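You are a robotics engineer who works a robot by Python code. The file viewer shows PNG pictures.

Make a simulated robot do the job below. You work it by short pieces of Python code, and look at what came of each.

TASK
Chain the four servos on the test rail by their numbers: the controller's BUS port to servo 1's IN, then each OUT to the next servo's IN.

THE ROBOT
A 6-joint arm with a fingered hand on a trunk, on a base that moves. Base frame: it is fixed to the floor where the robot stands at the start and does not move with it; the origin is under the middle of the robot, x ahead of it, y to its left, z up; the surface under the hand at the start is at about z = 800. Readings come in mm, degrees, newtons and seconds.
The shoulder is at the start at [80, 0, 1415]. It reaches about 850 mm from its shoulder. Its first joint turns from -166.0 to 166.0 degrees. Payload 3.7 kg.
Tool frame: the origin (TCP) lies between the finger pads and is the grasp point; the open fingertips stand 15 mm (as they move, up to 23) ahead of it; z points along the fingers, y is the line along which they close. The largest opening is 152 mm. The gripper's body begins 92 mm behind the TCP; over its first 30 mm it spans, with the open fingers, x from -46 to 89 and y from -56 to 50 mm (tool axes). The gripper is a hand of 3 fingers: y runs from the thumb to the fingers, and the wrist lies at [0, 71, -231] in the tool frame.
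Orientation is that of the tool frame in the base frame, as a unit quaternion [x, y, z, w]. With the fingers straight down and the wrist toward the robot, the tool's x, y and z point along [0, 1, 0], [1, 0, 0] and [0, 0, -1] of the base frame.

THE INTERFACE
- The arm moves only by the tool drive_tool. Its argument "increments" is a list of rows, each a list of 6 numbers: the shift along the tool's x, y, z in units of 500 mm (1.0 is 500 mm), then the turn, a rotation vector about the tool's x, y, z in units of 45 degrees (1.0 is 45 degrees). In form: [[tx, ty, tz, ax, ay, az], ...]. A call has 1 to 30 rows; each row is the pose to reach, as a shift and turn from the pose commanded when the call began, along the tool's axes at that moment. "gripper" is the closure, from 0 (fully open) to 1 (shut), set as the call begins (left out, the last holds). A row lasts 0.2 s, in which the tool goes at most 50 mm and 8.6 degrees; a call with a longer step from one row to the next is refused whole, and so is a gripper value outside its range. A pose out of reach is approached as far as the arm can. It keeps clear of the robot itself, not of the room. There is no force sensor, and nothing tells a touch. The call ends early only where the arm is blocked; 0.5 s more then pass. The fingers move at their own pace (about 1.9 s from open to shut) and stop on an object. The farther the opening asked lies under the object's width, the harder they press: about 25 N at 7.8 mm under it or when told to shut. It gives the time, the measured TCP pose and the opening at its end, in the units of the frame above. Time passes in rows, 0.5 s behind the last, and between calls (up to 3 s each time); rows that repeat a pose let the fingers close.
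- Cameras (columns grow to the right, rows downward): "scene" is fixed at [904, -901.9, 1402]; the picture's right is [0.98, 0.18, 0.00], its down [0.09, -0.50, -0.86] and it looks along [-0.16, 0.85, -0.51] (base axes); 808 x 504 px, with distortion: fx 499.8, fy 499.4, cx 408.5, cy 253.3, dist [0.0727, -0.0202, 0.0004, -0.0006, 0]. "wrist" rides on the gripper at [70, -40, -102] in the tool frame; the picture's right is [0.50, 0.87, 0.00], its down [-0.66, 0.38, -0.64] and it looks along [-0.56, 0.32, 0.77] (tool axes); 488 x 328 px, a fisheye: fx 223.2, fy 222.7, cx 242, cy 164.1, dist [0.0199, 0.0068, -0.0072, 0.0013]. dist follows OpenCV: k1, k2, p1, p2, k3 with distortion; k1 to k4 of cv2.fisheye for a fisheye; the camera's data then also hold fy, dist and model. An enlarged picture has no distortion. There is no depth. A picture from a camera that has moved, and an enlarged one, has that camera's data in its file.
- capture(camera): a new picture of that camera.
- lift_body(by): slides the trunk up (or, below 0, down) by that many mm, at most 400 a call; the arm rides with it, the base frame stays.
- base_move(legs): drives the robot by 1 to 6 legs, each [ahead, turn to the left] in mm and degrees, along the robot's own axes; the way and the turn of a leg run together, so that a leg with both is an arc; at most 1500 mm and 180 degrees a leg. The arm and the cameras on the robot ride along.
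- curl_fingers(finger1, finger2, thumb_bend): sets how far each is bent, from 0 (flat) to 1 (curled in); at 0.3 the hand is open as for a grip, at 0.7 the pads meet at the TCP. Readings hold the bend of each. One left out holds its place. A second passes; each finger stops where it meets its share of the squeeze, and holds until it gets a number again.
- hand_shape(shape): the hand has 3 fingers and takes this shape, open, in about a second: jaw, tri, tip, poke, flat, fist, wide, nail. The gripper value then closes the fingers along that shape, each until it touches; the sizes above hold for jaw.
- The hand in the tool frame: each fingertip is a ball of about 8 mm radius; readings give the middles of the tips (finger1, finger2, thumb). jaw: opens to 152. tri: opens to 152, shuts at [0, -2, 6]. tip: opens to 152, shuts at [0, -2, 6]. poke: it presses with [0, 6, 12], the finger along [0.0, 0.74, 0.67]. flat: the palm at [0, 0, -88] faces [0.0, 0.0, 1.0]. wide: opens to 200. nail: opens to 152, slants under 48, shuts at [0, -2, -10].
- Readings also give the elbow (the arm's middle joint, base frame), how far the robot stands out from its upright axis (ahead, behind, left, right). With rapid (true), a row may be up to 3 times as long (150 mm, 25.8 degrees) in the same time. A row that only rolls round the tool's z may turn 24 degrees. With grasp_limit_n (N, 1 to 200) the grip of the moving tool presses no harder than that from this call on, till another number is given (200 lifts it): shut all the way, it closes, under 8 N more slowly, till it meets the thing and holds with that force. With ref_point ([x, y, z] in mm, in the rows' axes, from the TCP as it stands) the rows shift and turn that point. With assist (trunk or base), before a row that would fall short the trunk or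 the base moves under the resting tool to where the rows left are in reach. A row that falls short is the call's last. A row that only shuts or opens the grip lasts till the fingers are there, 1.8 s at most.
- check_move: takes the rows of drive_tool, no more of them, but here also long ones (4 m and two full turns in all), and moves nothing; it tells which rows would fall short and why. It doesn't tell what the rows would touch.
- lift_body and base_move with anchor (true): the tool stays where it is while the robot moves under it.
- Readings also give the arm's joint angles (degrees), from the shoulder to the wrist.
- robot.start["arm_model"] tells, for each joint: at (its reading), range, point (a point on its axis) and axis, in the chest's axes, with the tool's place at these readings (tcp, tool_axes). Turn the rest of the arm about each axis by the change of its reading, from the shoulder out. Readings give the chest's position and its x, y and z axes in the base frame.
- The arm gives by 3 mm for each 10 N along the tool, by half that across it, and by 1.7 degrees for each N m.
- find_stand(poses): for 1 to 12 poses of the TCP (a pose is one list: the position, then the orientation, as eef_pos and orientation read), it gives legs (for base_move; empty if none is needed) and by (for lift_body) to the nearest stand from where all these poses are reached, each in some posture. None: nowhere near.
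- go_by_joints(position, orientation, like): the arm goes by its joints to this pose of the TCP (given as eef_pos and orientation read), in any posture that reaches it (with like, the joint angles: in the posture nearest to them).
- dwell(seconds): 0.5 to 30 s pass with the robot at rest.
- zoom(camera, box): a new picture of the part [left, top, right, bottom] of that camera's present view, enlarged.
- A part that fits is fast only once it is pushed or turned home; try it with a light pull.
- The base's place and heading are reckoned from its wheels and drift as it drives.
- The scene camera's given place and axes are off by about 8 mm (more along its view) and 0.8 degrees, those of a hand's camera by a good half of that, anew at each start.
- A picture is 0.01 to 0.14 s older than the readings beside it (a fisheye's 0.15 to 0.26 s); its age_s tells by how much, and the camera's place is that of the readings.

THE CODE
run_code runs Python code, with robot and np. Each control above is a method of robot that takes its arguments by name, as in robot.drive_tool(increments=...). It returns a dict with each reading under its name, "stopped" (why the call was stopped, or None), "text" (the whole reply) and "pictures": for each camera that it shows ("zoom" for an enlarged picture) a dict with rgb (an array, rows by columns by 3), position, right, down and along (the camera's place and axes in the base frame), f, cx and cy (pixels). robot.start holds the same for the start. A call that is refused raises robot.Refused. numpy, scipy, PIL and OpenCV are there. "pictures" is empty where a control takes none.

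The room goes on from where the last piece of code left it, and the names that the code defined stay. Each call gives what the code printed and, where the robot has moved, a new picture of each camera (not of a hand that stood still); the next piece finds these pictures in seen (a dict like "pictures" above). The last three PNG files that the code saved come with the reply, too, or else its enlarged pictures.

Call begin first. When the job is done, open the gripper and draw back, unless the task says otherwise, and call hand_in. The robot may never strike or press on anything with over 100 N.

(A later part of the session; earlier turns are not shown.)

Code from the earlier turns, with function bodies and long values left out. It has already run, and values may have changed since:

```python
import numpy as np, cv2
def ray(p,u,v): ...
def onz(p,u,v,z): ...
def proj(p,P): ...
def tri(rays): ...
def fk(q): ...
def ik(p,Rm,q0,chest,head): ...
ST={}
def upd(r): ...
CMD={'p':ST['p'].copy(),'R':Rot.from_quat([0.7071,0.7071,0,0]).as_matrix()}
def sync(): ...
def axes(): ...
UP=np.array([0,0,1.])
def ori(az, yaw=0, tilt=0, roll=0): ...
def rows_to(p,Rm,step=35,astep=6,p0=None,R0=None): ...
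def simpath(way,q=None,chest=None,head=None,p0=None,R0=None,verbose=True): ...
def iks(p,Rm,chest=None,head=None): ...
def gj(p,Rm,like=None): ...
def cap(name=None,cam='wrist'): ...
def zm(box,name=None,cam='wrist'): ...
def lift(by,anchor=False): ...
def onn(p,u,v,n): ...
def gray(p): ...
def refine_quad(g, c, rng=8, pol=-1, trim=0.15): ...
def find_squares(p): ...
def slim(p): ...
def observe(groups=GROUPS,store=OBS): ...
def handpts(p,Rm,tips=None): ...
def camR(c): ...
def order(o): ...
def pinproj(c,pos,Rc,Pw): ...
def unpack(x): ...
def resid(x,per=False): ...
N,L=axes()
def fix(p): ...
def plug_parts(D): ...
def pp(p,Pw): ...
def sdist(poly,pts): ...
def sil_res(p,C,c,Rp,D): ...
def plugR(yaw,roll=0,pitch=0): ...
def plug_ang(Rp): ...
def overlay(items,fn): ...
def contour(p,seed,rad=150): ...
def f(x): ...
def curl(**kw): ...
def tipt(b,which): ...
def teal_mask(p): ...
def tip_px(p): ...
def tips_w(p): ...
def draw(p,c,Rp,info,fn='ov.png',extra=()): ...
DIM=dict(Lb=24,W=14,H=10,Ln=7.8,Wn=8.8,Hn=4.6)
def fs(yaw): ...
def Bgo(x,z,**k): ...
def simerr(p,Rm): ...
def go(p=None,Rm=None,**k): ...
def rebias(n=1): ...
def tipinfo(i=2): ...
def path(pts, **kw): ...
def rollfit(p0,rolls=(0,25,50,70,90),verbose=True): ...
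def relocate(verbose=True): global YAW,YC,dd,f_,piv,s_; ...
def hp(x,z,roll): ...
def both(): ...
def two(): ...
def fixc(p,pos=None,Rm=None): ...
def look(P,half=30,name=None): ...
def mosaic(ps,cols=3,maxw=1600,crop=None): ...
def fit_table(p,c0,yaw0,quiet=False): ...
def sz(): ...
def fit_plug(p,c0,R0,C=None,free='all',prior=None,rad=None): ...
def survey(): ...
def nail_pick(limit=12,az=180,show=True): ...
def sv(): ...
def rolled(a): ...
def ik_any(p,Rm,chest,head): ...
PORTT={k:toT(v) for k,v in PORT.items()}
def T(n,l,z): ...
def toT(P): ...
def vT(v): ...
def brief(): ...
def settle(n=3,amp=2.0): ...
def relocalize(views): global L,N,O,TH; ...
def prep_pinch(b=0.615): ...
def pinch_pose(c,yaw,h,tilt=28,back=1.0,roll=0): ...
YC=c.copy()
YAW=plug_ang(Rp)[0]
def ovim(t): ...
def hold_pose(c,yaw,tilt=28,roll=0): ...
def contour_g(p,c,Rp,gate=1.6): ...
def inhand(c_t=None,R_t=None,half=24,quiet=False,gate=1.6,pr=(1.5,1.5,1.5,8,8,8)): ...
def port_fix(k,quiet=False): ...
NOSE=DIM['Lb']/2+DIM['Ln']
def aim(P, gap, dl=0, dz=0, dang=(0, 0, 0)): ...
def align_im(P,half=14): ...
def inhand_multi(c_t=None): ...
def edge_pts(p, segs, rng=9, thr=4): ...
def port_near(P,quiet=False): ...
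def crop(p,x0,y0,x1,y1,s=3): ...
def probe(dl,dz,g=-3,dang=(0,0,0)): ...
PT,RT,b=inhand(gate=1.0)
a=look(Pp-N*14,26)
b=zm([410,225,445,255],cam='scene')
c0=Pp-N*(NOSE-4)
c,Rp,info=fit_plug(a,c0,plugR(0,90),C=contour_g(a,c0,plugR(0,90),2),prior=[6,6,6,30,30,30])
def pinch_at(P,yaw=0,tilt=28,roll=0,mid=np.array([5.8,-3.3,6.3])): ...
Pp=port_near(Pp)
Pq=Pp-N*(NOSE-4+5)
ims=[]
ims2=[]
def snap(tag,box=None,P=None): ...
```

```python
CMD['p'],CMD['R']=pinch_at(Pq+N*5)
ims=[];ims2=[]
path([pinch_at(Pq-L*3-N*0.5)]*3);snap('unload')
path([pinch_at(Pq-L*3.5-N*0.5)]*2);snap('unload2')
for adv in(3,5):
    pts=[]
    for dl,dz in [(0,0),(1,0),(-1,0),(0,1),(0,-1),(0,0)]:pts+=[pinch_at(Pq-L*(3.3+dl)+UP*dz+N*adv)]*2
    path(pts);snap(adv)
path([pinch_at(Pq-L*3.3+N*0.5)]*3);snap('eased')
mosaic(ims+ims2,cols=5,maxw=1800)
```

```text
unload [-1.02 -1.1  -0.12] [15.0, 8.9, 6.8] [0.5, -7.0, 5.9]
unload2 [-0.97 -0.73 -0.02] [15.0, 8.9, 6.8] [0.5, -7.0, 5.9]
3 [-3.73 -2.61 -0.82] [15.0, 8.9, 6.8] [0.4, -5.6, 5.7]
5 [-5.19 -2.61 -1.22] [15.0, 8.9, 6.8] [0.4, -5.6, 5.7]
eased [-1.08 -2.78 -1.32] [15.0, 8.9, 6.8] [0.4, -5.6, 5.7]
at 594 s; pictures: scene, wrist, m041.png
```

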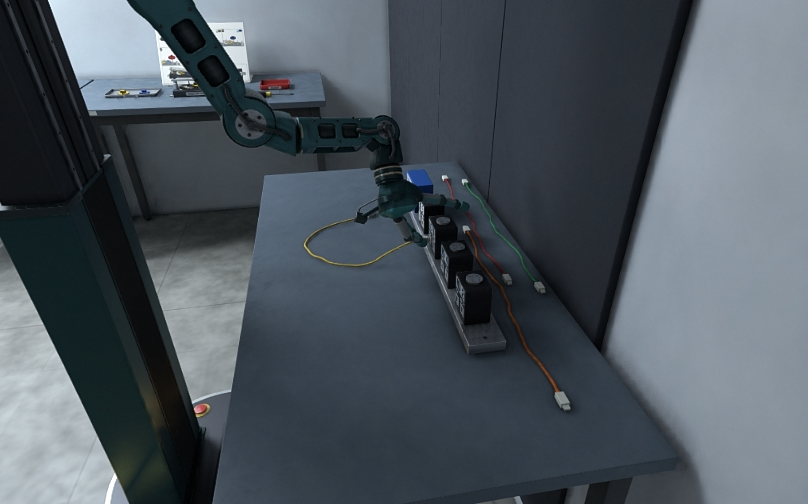

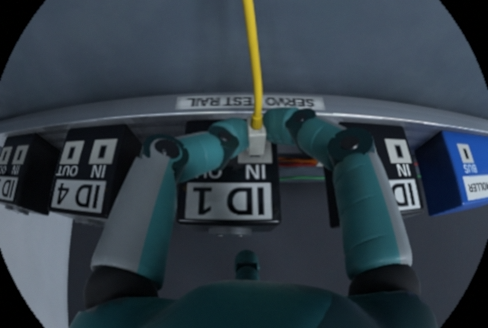

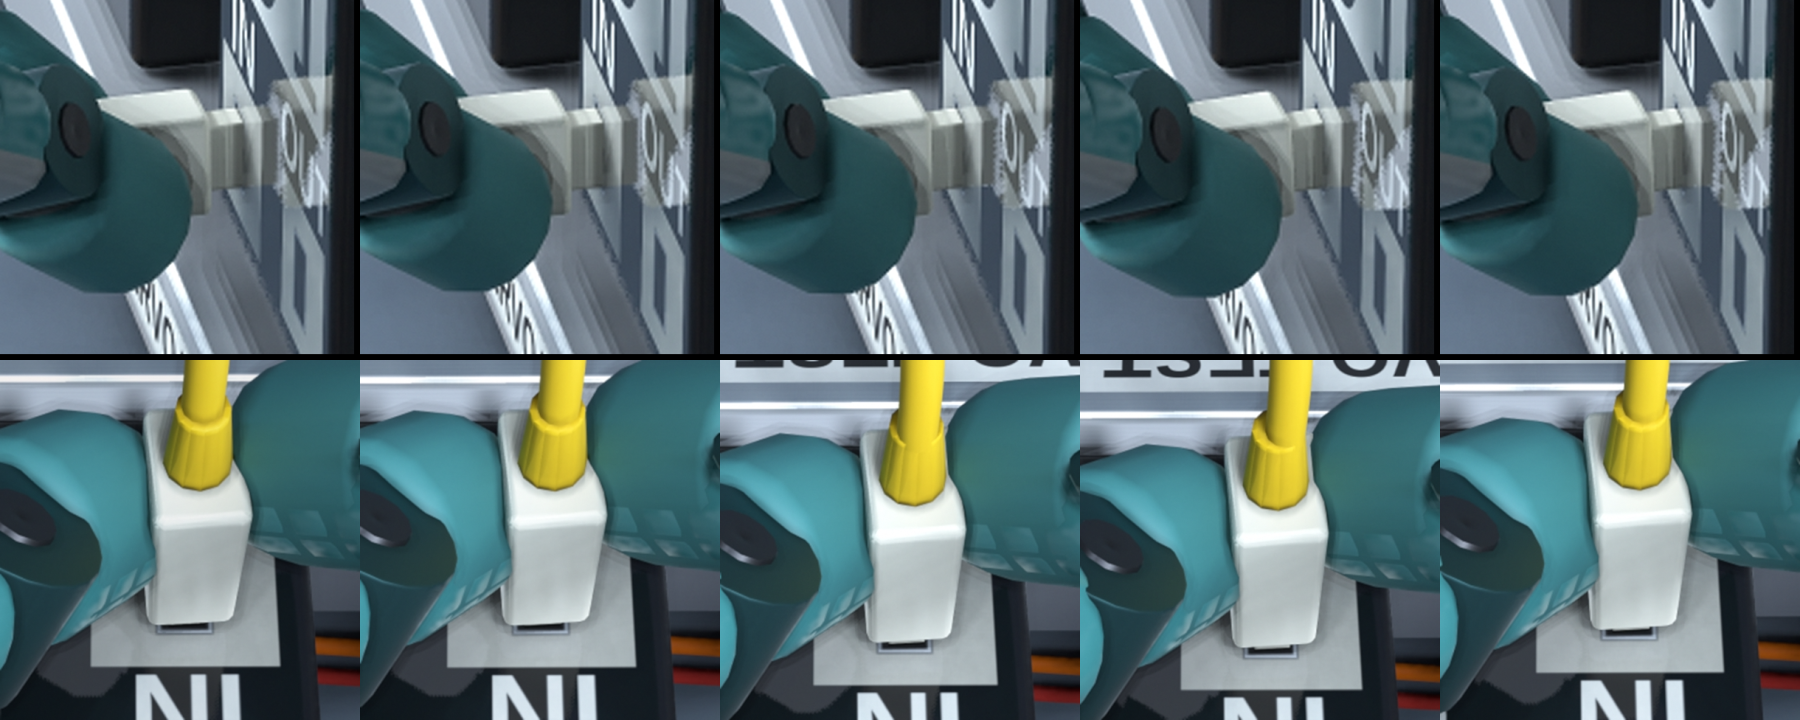

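```python
print(DIM,NOSE,PT,RT,Pp,Pq,toT(Pq),PORTT,YC,YAW)
```

```text
{'Lb': 24, 'W': 14, 'H': 10, 'Ln': 7.8, 'Wn': 8.8, 'Hn': 4.6} 19.8 [ 8.2  -3.28  8.95] [[-0.71 -0.25 -0.66]
 [ 0.55  0.39 -0.74]
 [ 0.44 -0.89 -0.14]] [761.07  56.19 845.92] [741.68  48.65 845.92] [ 703.93 -224.11  845.92] {'BUS': array([724.5, -11.2, 846.1]), '3IN': array([ 724.5 , -108.98,  846.1 ]), '3OUT': array([ 724.5 , -143.02,  846.1 ]), '1IN': array([ 724.5 , -223.83,  846.1 ]), '1OUT': array([ 724.5 , -257.87,  846.1 ]), '4IN': array([ 724.5 , -338.67,  846.1 ]), '4OUT': array([ 724.5 , -372.72,  846.1 ]), '2IN': array([ 724.5 , -453.43,  846.1 ]), '2OUT': array([ 724.5 , -487.54,  846.1 ])} [ 597.82 -429.39  806.93] -103.36187446935995
at 594 s; pictures: none, as the robot has not moved
```

```python
s0=cap(cam='scene');w0=cap()
mosaic([s0,w0],2,1900)
mosaic([zm([420,230,438,248],cam='scene'),look(Pp-N*10,22)],2,1900)
mosaic([zm([330,180,560,330],cam='scene')],1,1900)
```

```text
at 594 s; pictures: m042.png, m043.png, m044.png
```

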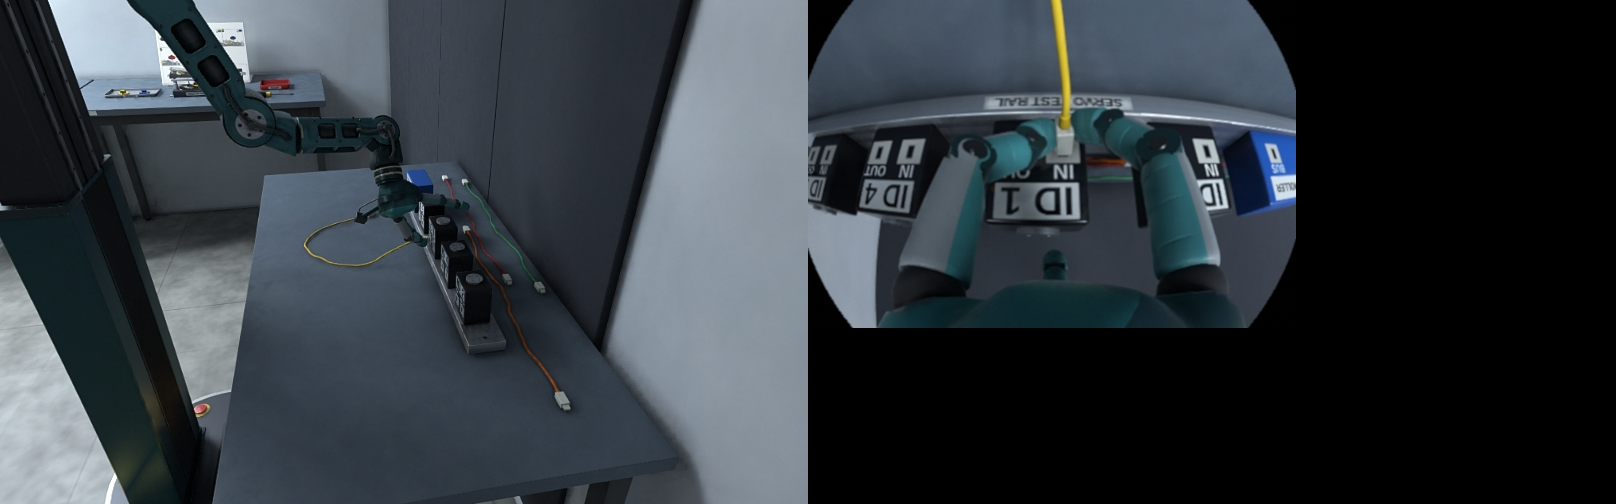

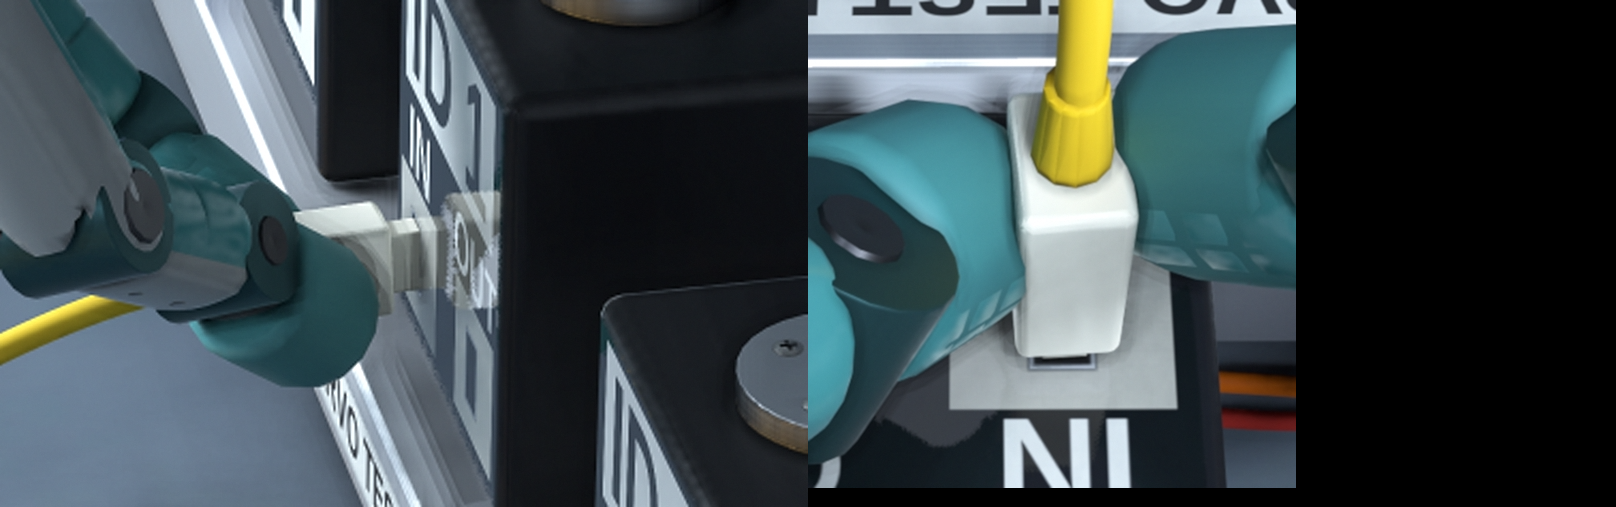

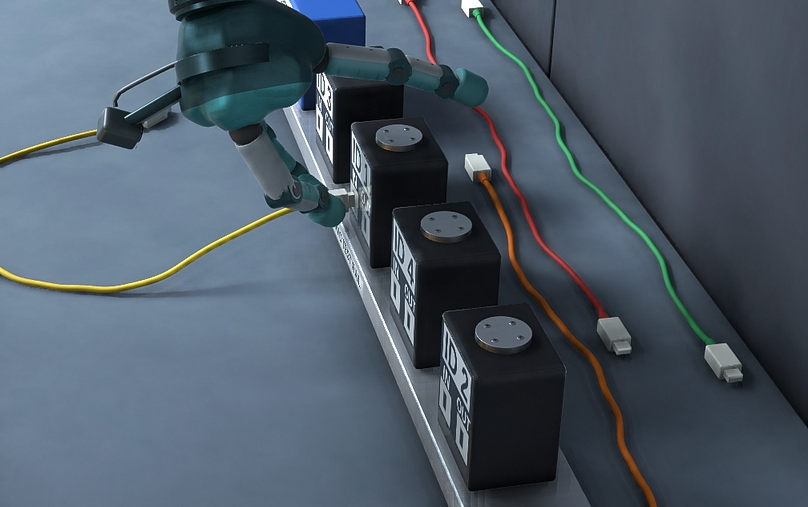

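```python
ims=[];ims2=[]
curl(finger1=0.62,thumb_bend=0.62)
go(CMD['p']+UP*1,hold=1,quiet=True);go(CMD['p']-UP*1,hold=2)
snap('open')
c0=Pq.copy();p=look(c0,24)
c,Rp,info=fit_plug(p,c0+N*4,plugR(0,90),C=contour_g(p,c0+N*4,plugR(0,90),2.0),prior=np.array((2,2,2,8,8,8))*3)
print(toT(c),plug_ang(Rp),info['med'],info['inl'],toT(Pp),toT(Pq))
mosaic([ims[0],ims2[0],ovim((p,c,Rp,info))],3,1900)
```

```text
tips [[21.8, 11.7, 7.0], [-98.6, 56.9, -11.9], [-0.9, -24.0, 5.8]] [0.61, 0.04, 0.61]
tcp(T) [ 706.6  -227.78  855.6 ] err [-0.77 -0.32  0.98] 0.23 deg q [-12.   17.    0.   66.6 -34.3 -87.1 -36.5] open 26.4
open [-0.77 -0.32  0.98] [20.9, 12.3, 6.0] [-0.9, -24.0, 5.8]
[ 708.85 -223.67  845.53] [ 0.42 86.69 -2.58] 0.012 0.86 [ 724.73 -224.11  845.92] [ 703.93 -224.11  845.92]
at 596 s; pictures: scene, wrist, m045.png
```

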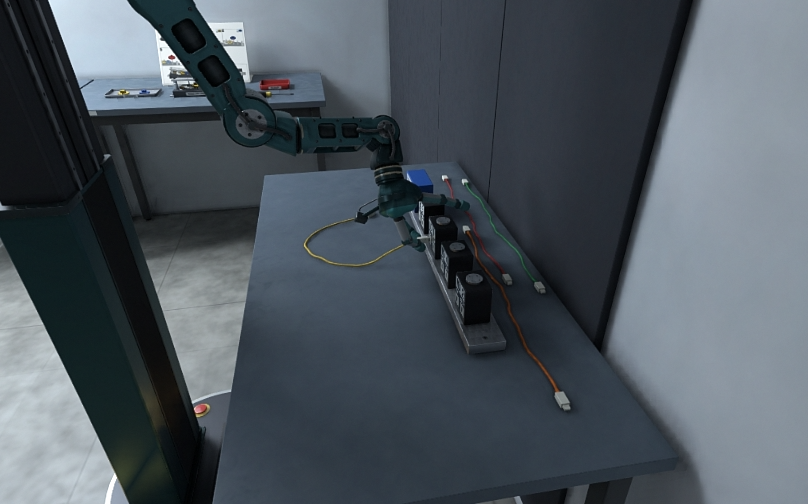

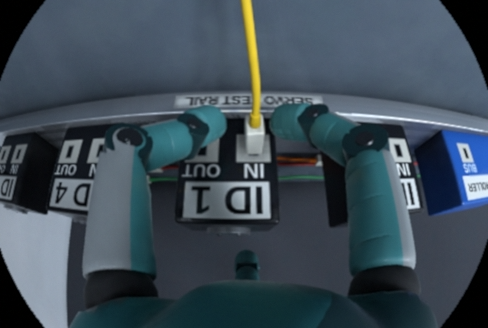

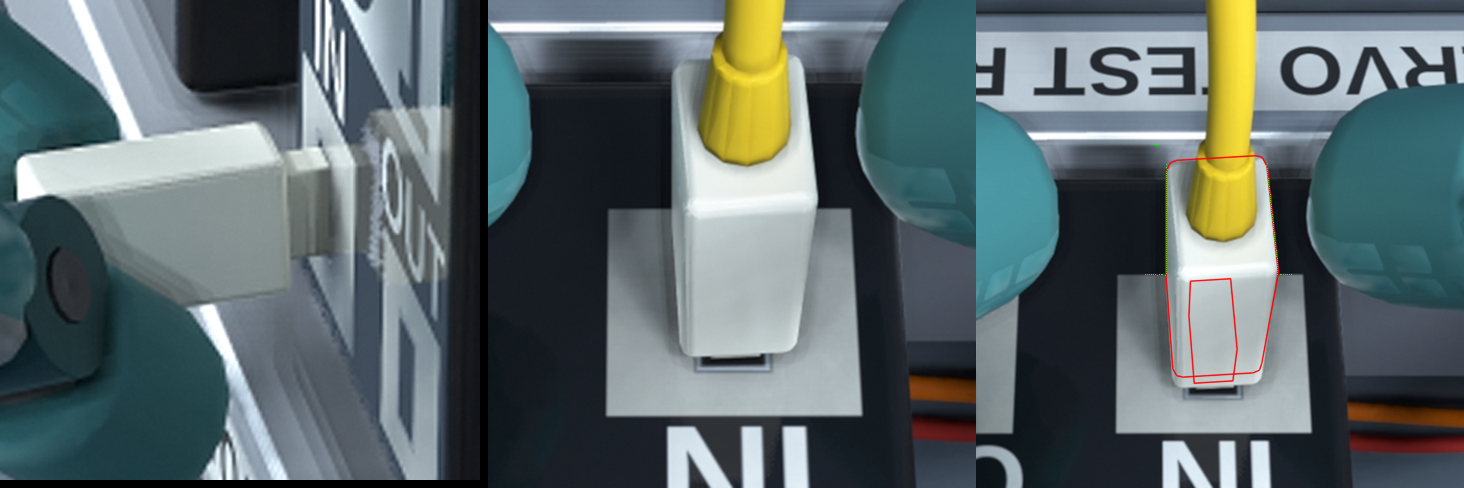

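```python
ims=[];ims2=[]
Pc=T(704,-223.9,845.9)
go(*pinch_at(Pc),step=3,hold=2,grasp_limit_n=60)
def errs(n=3):
    es=[]
    for i in range(n):
        path([(CMD['p'],CMD['R'])]);es.append(vT(ST['p']-CMD['p']))
    return np.round(np.mean(es,0),2)
print('free',errs())
for b in (0.645,0.66,0.675):
    curl(finger1=b,thumb_bend=b);print(b,errs(1))
snap('x')
mosaic([ims[0],ims2[0]],3,1900)
```

```text
tcp(T) [ 706.12 -225.44  854.8 ] err [-0.82 -1.5   0.2 ] 0.23 deg q [-12.5  17.    0.   66.6 -34.2 -87.4 -36. ] open 26.4
free [-0.76 -1.63  0.2 ]
tips [[16.5, 10.6, 6.5], [-98.6, 56.9, -11.9], [0.2, -19.0, 6.2]] [0.64, 0.04, 0.64]
0.645 [-0.85 -1.59  0.2 ]
tips [[13.9, 7.7, 6.3], [-98.6, 56.9, -11.9], [0.5, -16.1, 6.0]] [0.66, 0.04, 0.66]
0.66 [-0.76 -1.63  0.2 ]
tips [[12.2, 7.4, 6.0], [-98.6, 56.9, -11.9], [0.1, -13.7, 7.3]] [0.67, 0.04, 0.68]
0.675 [-0.87 -1.37  0.  ]
x [-0.87 -1.37  0.  ] [12.2, 7.4, 6.0] [-0.1, -14.4, 5.5]
at 602 s; pictures: scene, wrist, m046.png
```

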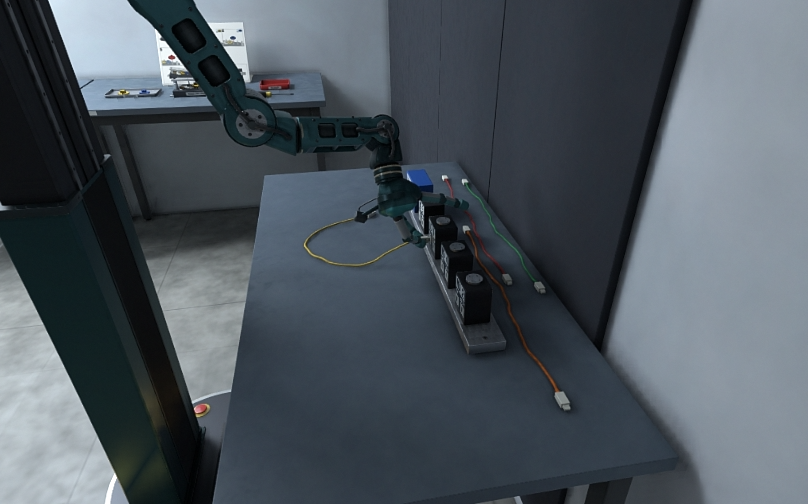

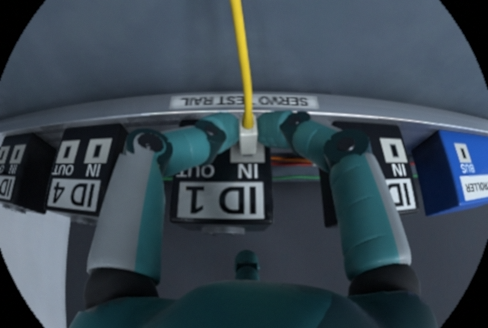

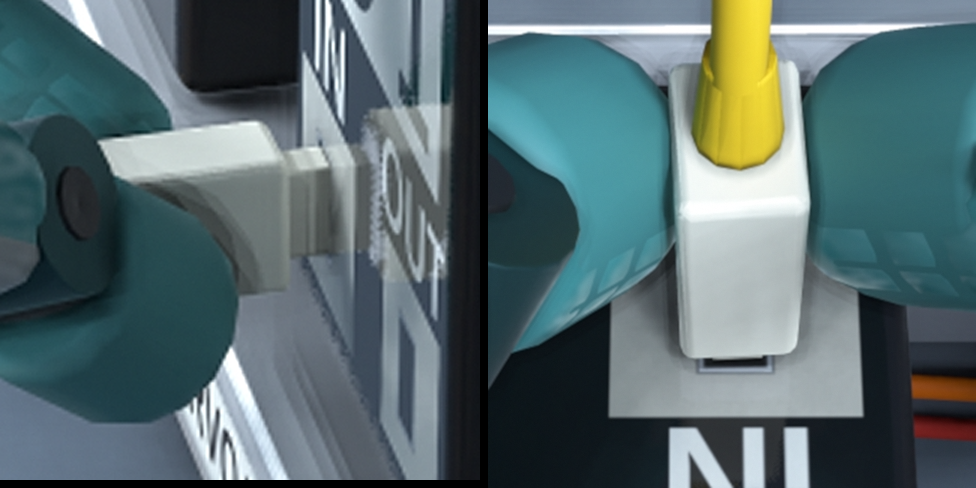

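```python
ims=[];ims2=[]
for f1,th in ((0.69,0.685),(0.71,0.69),(0.74,0.69)):
    curl(finger1=f1,thumb_bend=th);print(f1,th,errs(1),ST['r']['opening'])
snap('x')
mosaic([ims[0],ims2[0]],3,1900)
```

```text
tips [[12.3, 7.4, 6.9], [-98.6, 56.9, -11.9], [-0.1, -13.9, 4.7]] [0.67, 0.04, 0.66]
0.69 0.685 [-1.11 -1.71  0.3 ] 8.4
tips [[10.7, 6.1, 7.8], [-98.6, 56.9, -11.9], [-0.2, -11.1, 8.4]] [0.67, 0.04, 0.7]
0.71 0.69 [-2.06 -1.66  0.2 ] 5.7
tips [[7.3, 4.8, 5.9], [-98.6, 56.9, -11.9], [-0.1, -14.3, 9.0]] [0.7, 0.04, 0.69]
0.74 0.69 [-1.2  -2.21 -0.8 ] 5.8
x [-1.2  -2.21 -0.8 ] [8.9, 4.8, 5.5] [-0.6, -13.3, 7.9]
at 607 s; pictures: scene, wrist, m047.png
```

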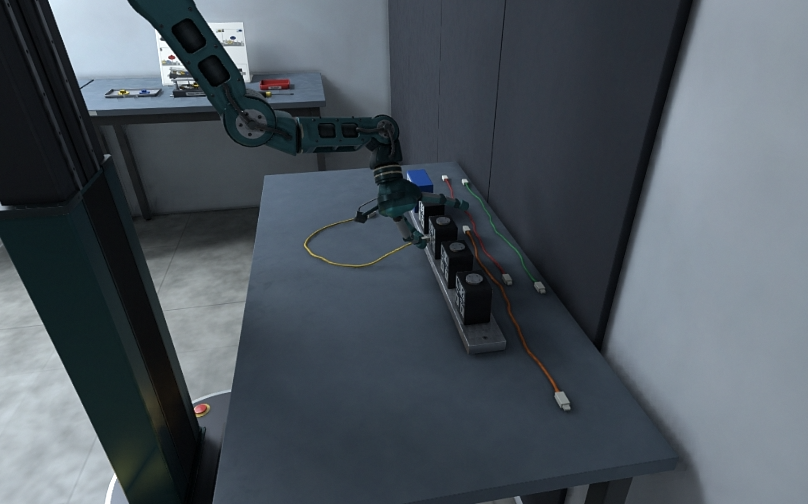

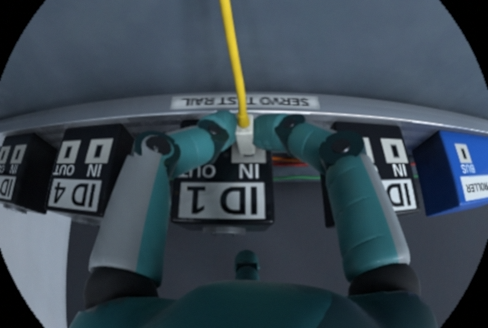

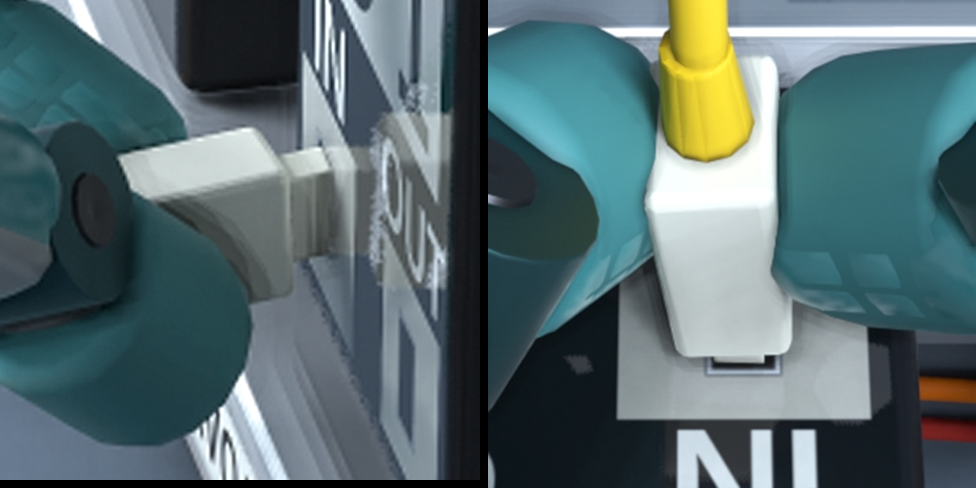

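```python
ims=[];ims2=[]
curl(finger1=0.715,thumb_bend=0.695);print(errs(1))
snap('a')
p0=CMD['p'].copy();R0=CMD['R'].copy()
for push in (2,3.5):
    pts=[]
    for k in range(12):
        pts.append((p0+N*push*min(1,(k+1)/4)+L*(0.5+1.5*np.sin(k*np.pi/3)),R0))
    pts+=[(p0+N*push+L*0.5,R0)]*2
    path(pts);snap('push %.1f'%push)
mosaic(ims+ims2,3,1900)
```

```text
tips [[10.1, 6.4, 7.9], [-98.6, 56.9, -11.9], [0.5, -14.2, 7.8]] [0.68, 0.04, 0.69]
[-0.71 -0.68 -0.3 ]
a [-0.71 -0.68 -0.3 ] [10.1, 6.4, 7.9] [-0.4, -13.1, 7.0]
push 2.0 [-2.37 -1.96 -0.5 ] [10.1, 6.4, 7.9] [0.2, -11.9, 6.4]
push 3.5 [-2.74 -0.15 -0.5 ] [11.3, 6.0, 8.6] [0.0, -11.7, 6.6]
at 614 s; pictures: scene, wrist, m048.png
```

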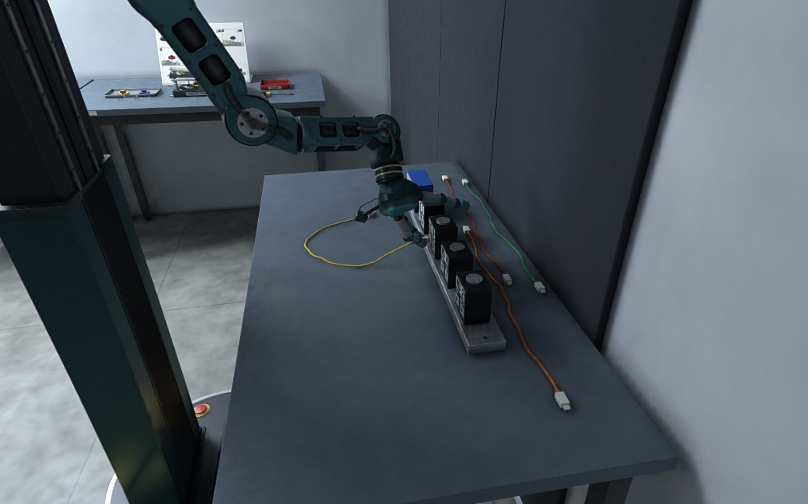

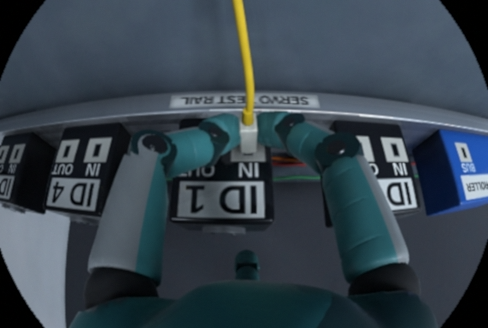

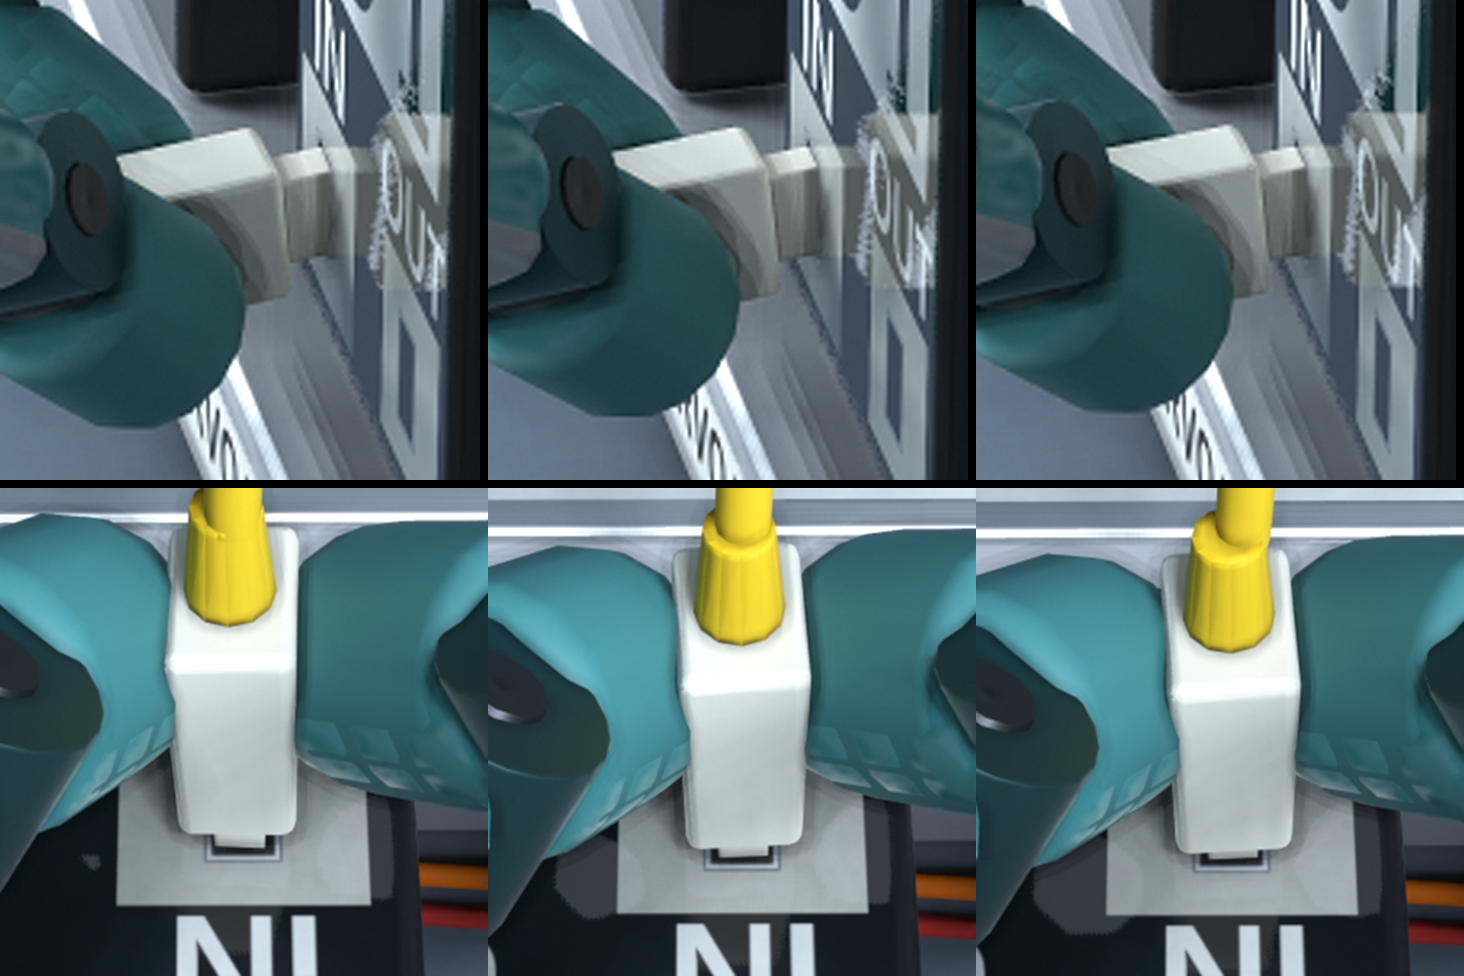

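```python
ims=[];ims2=[]
for pull in (0,-1,-2):
    path([(p0+N*pull+L*0.5+UP*0.7,R0)]*4);snap('pull %.1f'%pull)
mosaic(ims+ims2,3,1900)
```

```text
pull 0.0 [-0.91 -0.57 -0.2 ] [11.3, 6.0, 8.6] [0.0, -11.7, 6.6]
pull -1.0 [-0.09 -0.5  -0.5 ] [9.7, 6.5, 8.5] [0.0, -11.7, 6.6]
pull -2.0 [ 0.72 -0.43 -0.6 ] [9.7, 6.5, 8.5] [0.0, -11.7, 6.6]
at 617 s; pictures: scene, wrist, m049.png
```

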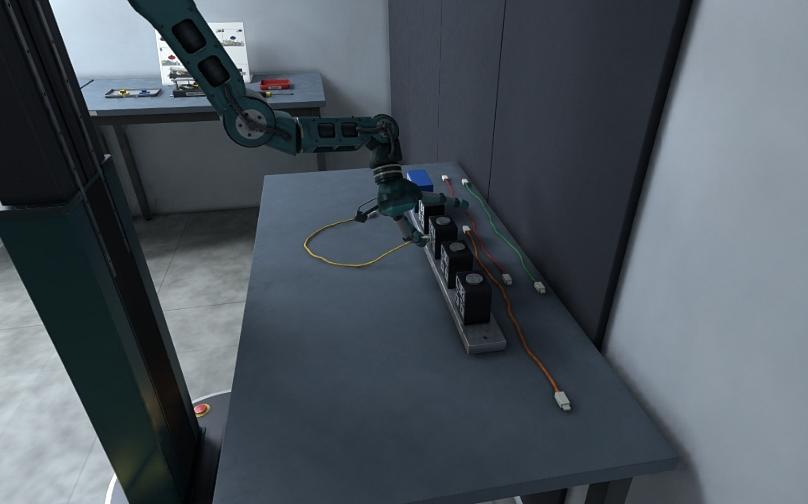

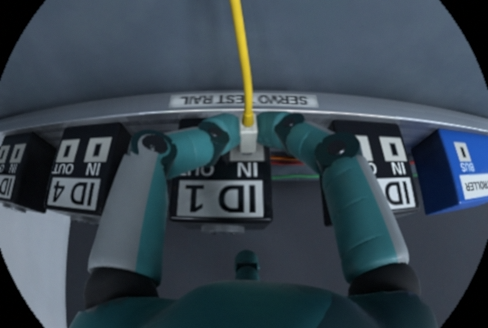

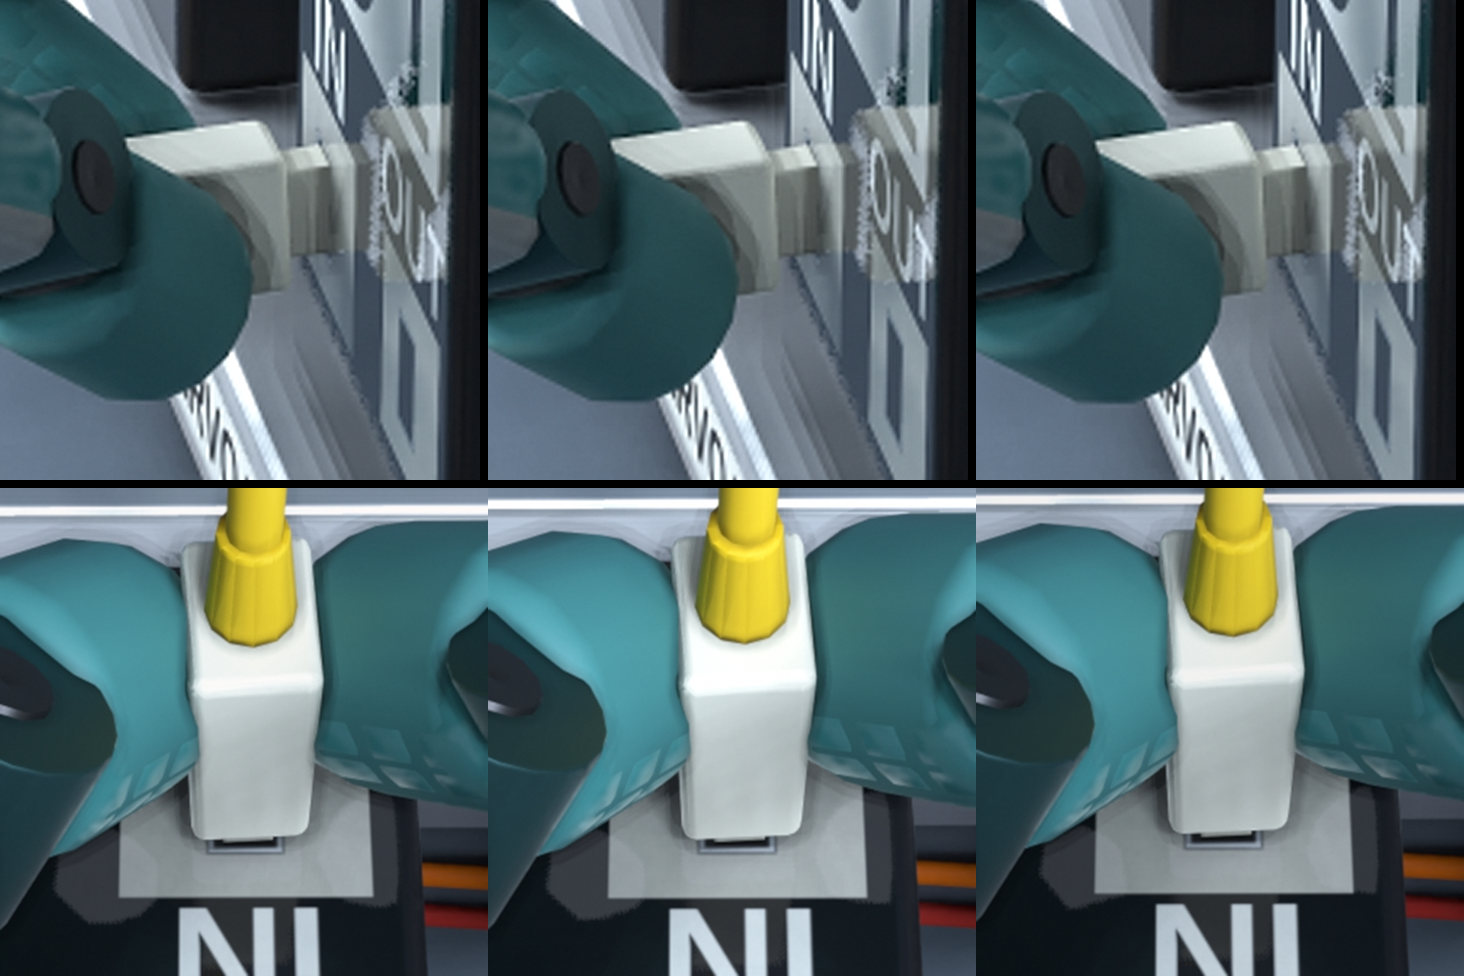

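```python
ims=[];ims2=[]
b0=p0+L*0.5+UP*0.7
prev=0
for push in (3,5,7):
    pts=[]
    for k in range(12):
        a=prev+(push-prev)*min(1,(k+1)/4)
        pts.append((b0+(N-0.25*UP)*a+L*0.8*np.sin(k*np.pi/3)+UP*0.8*np.cos(k*np.pi/3),R0))
    pts+=[(b0+(N-0.25*UP)*push,R0)]*2;prev=push
    path(pts);snap('push %.1f'%push)
path([(b0+N*1,R0)]*3)
mosaic(ims+ims2,3,1900)
```

```text
push 3.0 [-3.1  -1.53 -0.45] [10.9, 5.3, 8.4] [0.0, -11.7, 6.6]
push 5.0 [-4.69 -2.97 -0.75] [10.9, 5.3, 8.4] [0.0, -11.7, 6.6]
push 7.0 [-6.12 -0.94 -0.65] [10.9, 5.3, 8.4] [0.0, -11.7, 6.6]
at 626 s; pictures: scene, wrist, m050.png
```

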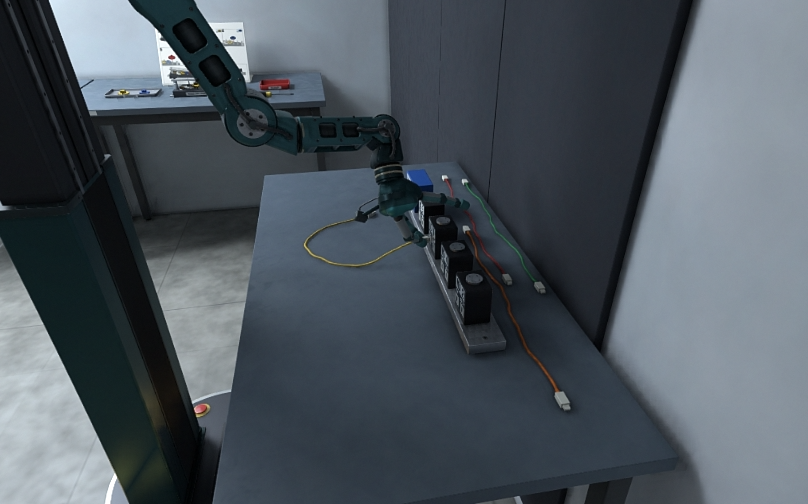

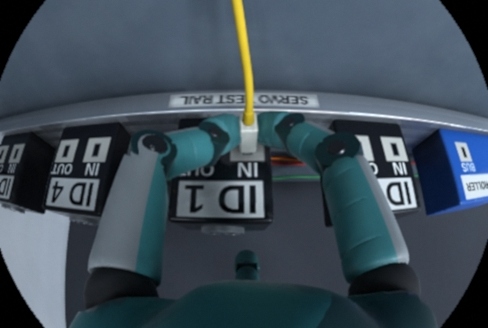

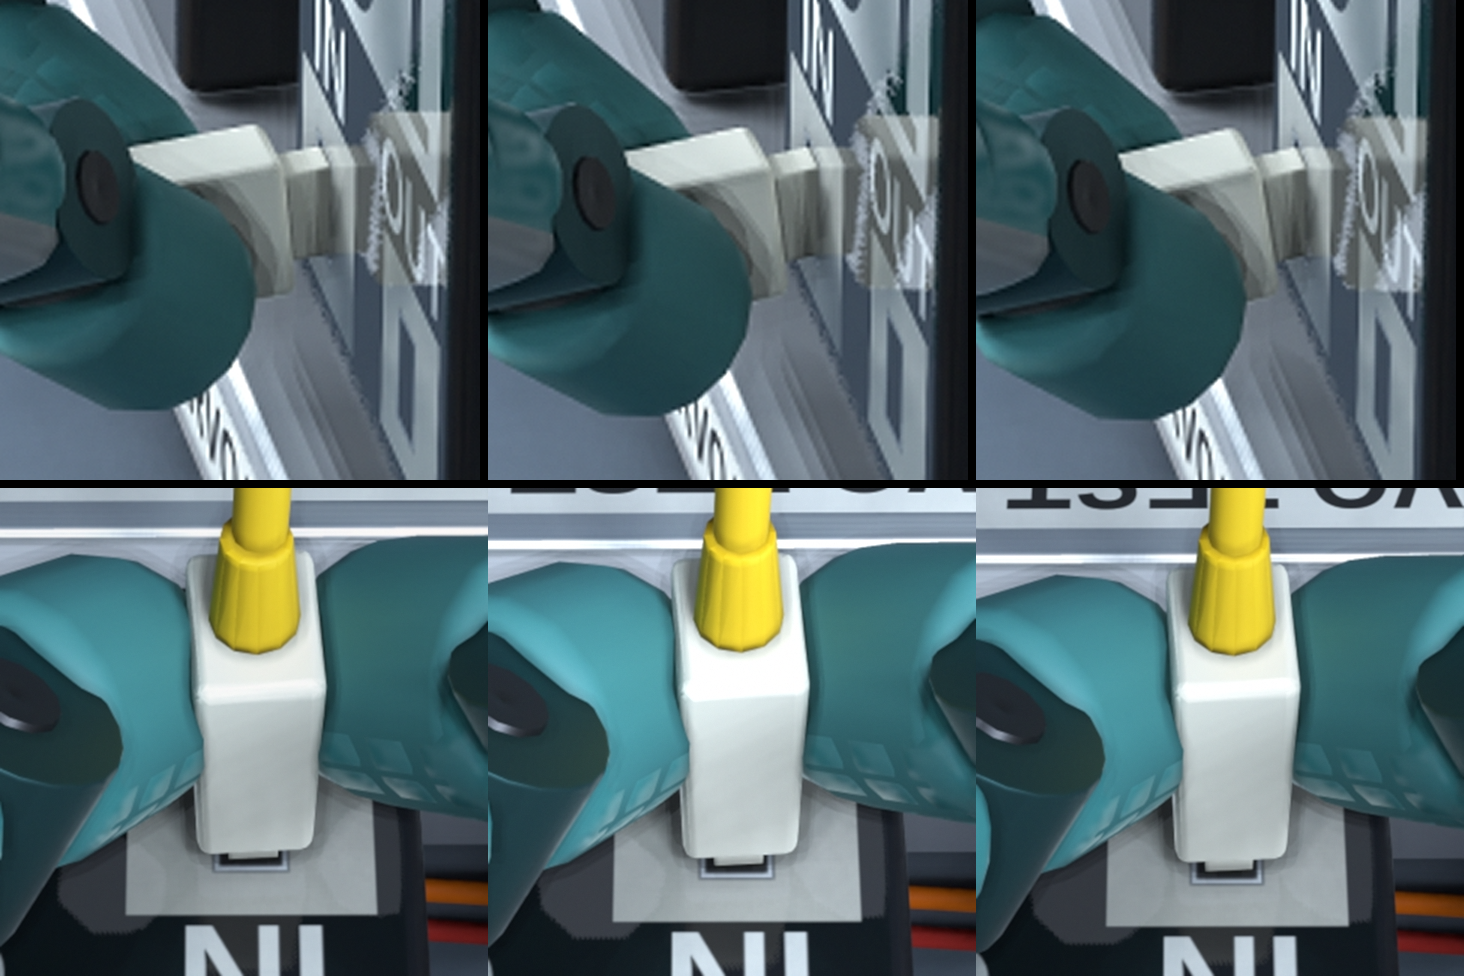

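```python
ims=[];ims2=[]
for pull in (-1,-2.5,-3.5,-4.5):
    path([(b0+N*pull+UP*0.3+L*0.6,R0),(b0+N*pull+UP*0.3-L*0.6,R0)]+[(b0+N*pull+UP*0.3,R0)]*2);snap('pull %.1f'%pull)
    if vT(ST['p']-CMD['p'])[0]>1.9: break
mosaic(ims+ims2,len(ims),1900)
```

```text
pull -1.0 [ 1.79 -0.91 -0.2 ] [10.9, 5.3, 8.4] [0.0, -11.7, 6.6]
pull -2.5 [ 2.89 -0.54 -0.1 ] [10.9, 5.3, 8.4] [0.0, -11.7, 6.6]
at 628 s; pictures: scene, wrist, m051.png
```

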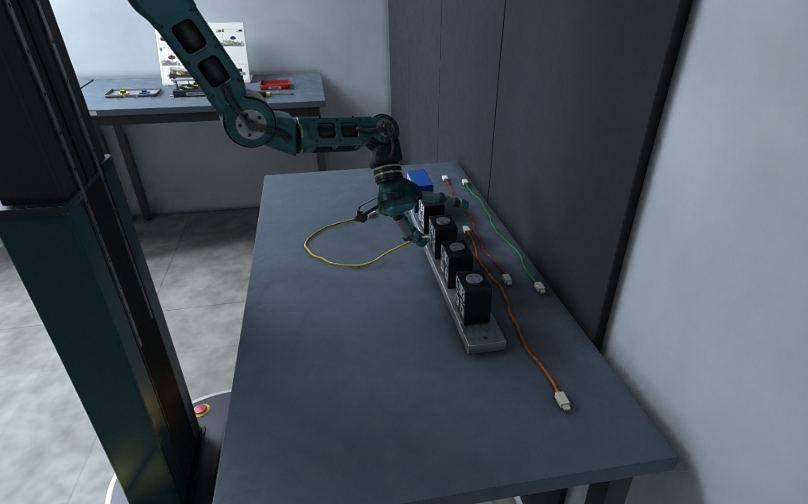

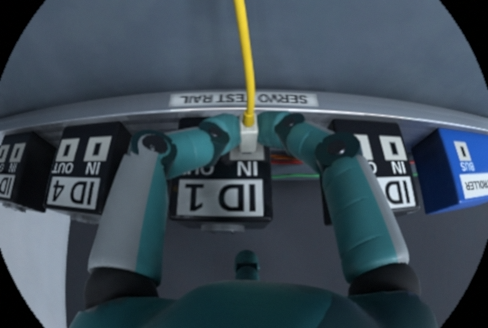

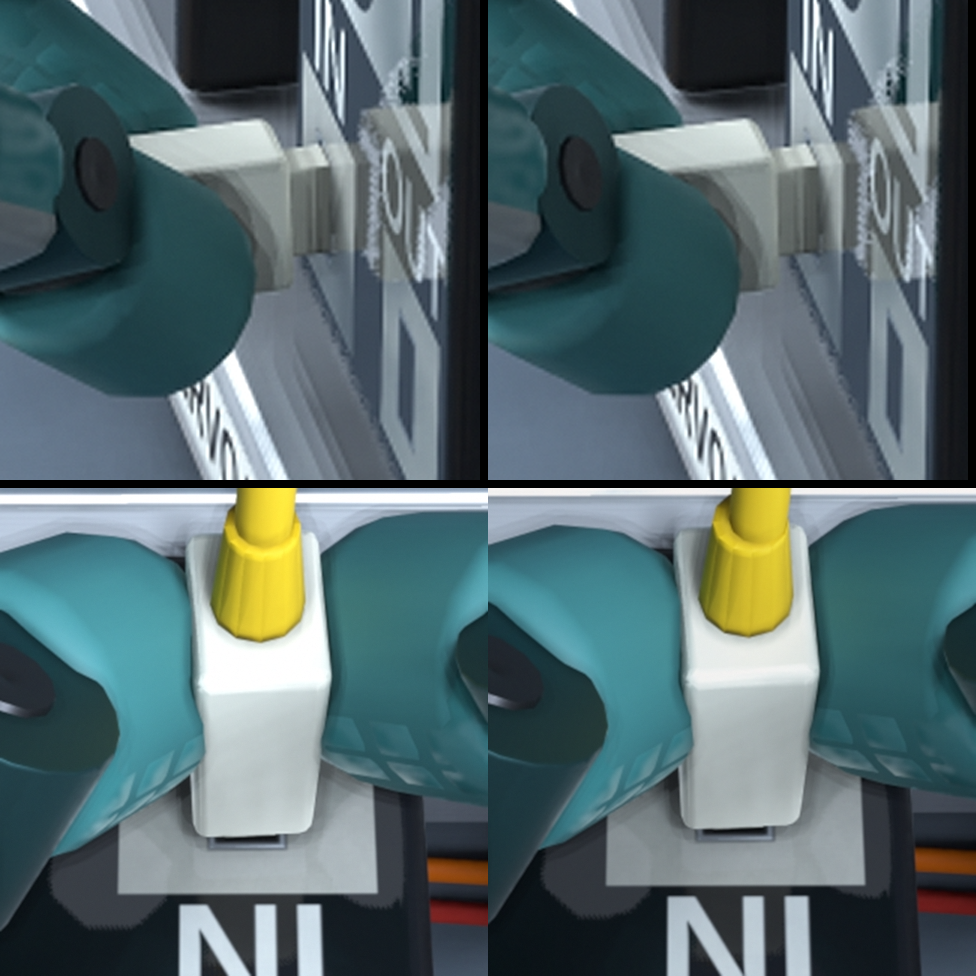

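```python
ims=[];ims2=[]
path([(b0+N*1.0+UP*1.3,R0)]*4);snap('rear up')
curl(finger1=0.61,thumb_bend=0.61);snap('free')
path([(b0+N*1.0+UP*1.3,R0)]*4);snap('free2')
mosaic(ims+ims2,len(ims),1900)
```

```text
rear up [-1.03 -1.34 -1.1 ] [10.9, 5.3, 8.4] [0.0, -11.7, 6.6]
tips [[21.9, 13.2, 6.9], [-98.6, 56.9, -11.9], [0.3, -26.2, 6.9]] [0.61, 0.04, 0.61]
free [-0.46 -0.17 -0.1 ] [21.9, 13.2, 6.9] [0.3, -26.2, 6.9]
free2 [-0.59 -0.22 -0.1 ] [21.9, 13.2, 6.9] [0.3, -26.2, 6.9]
at 631 s; pictures: scene, wrist, m052.png
```

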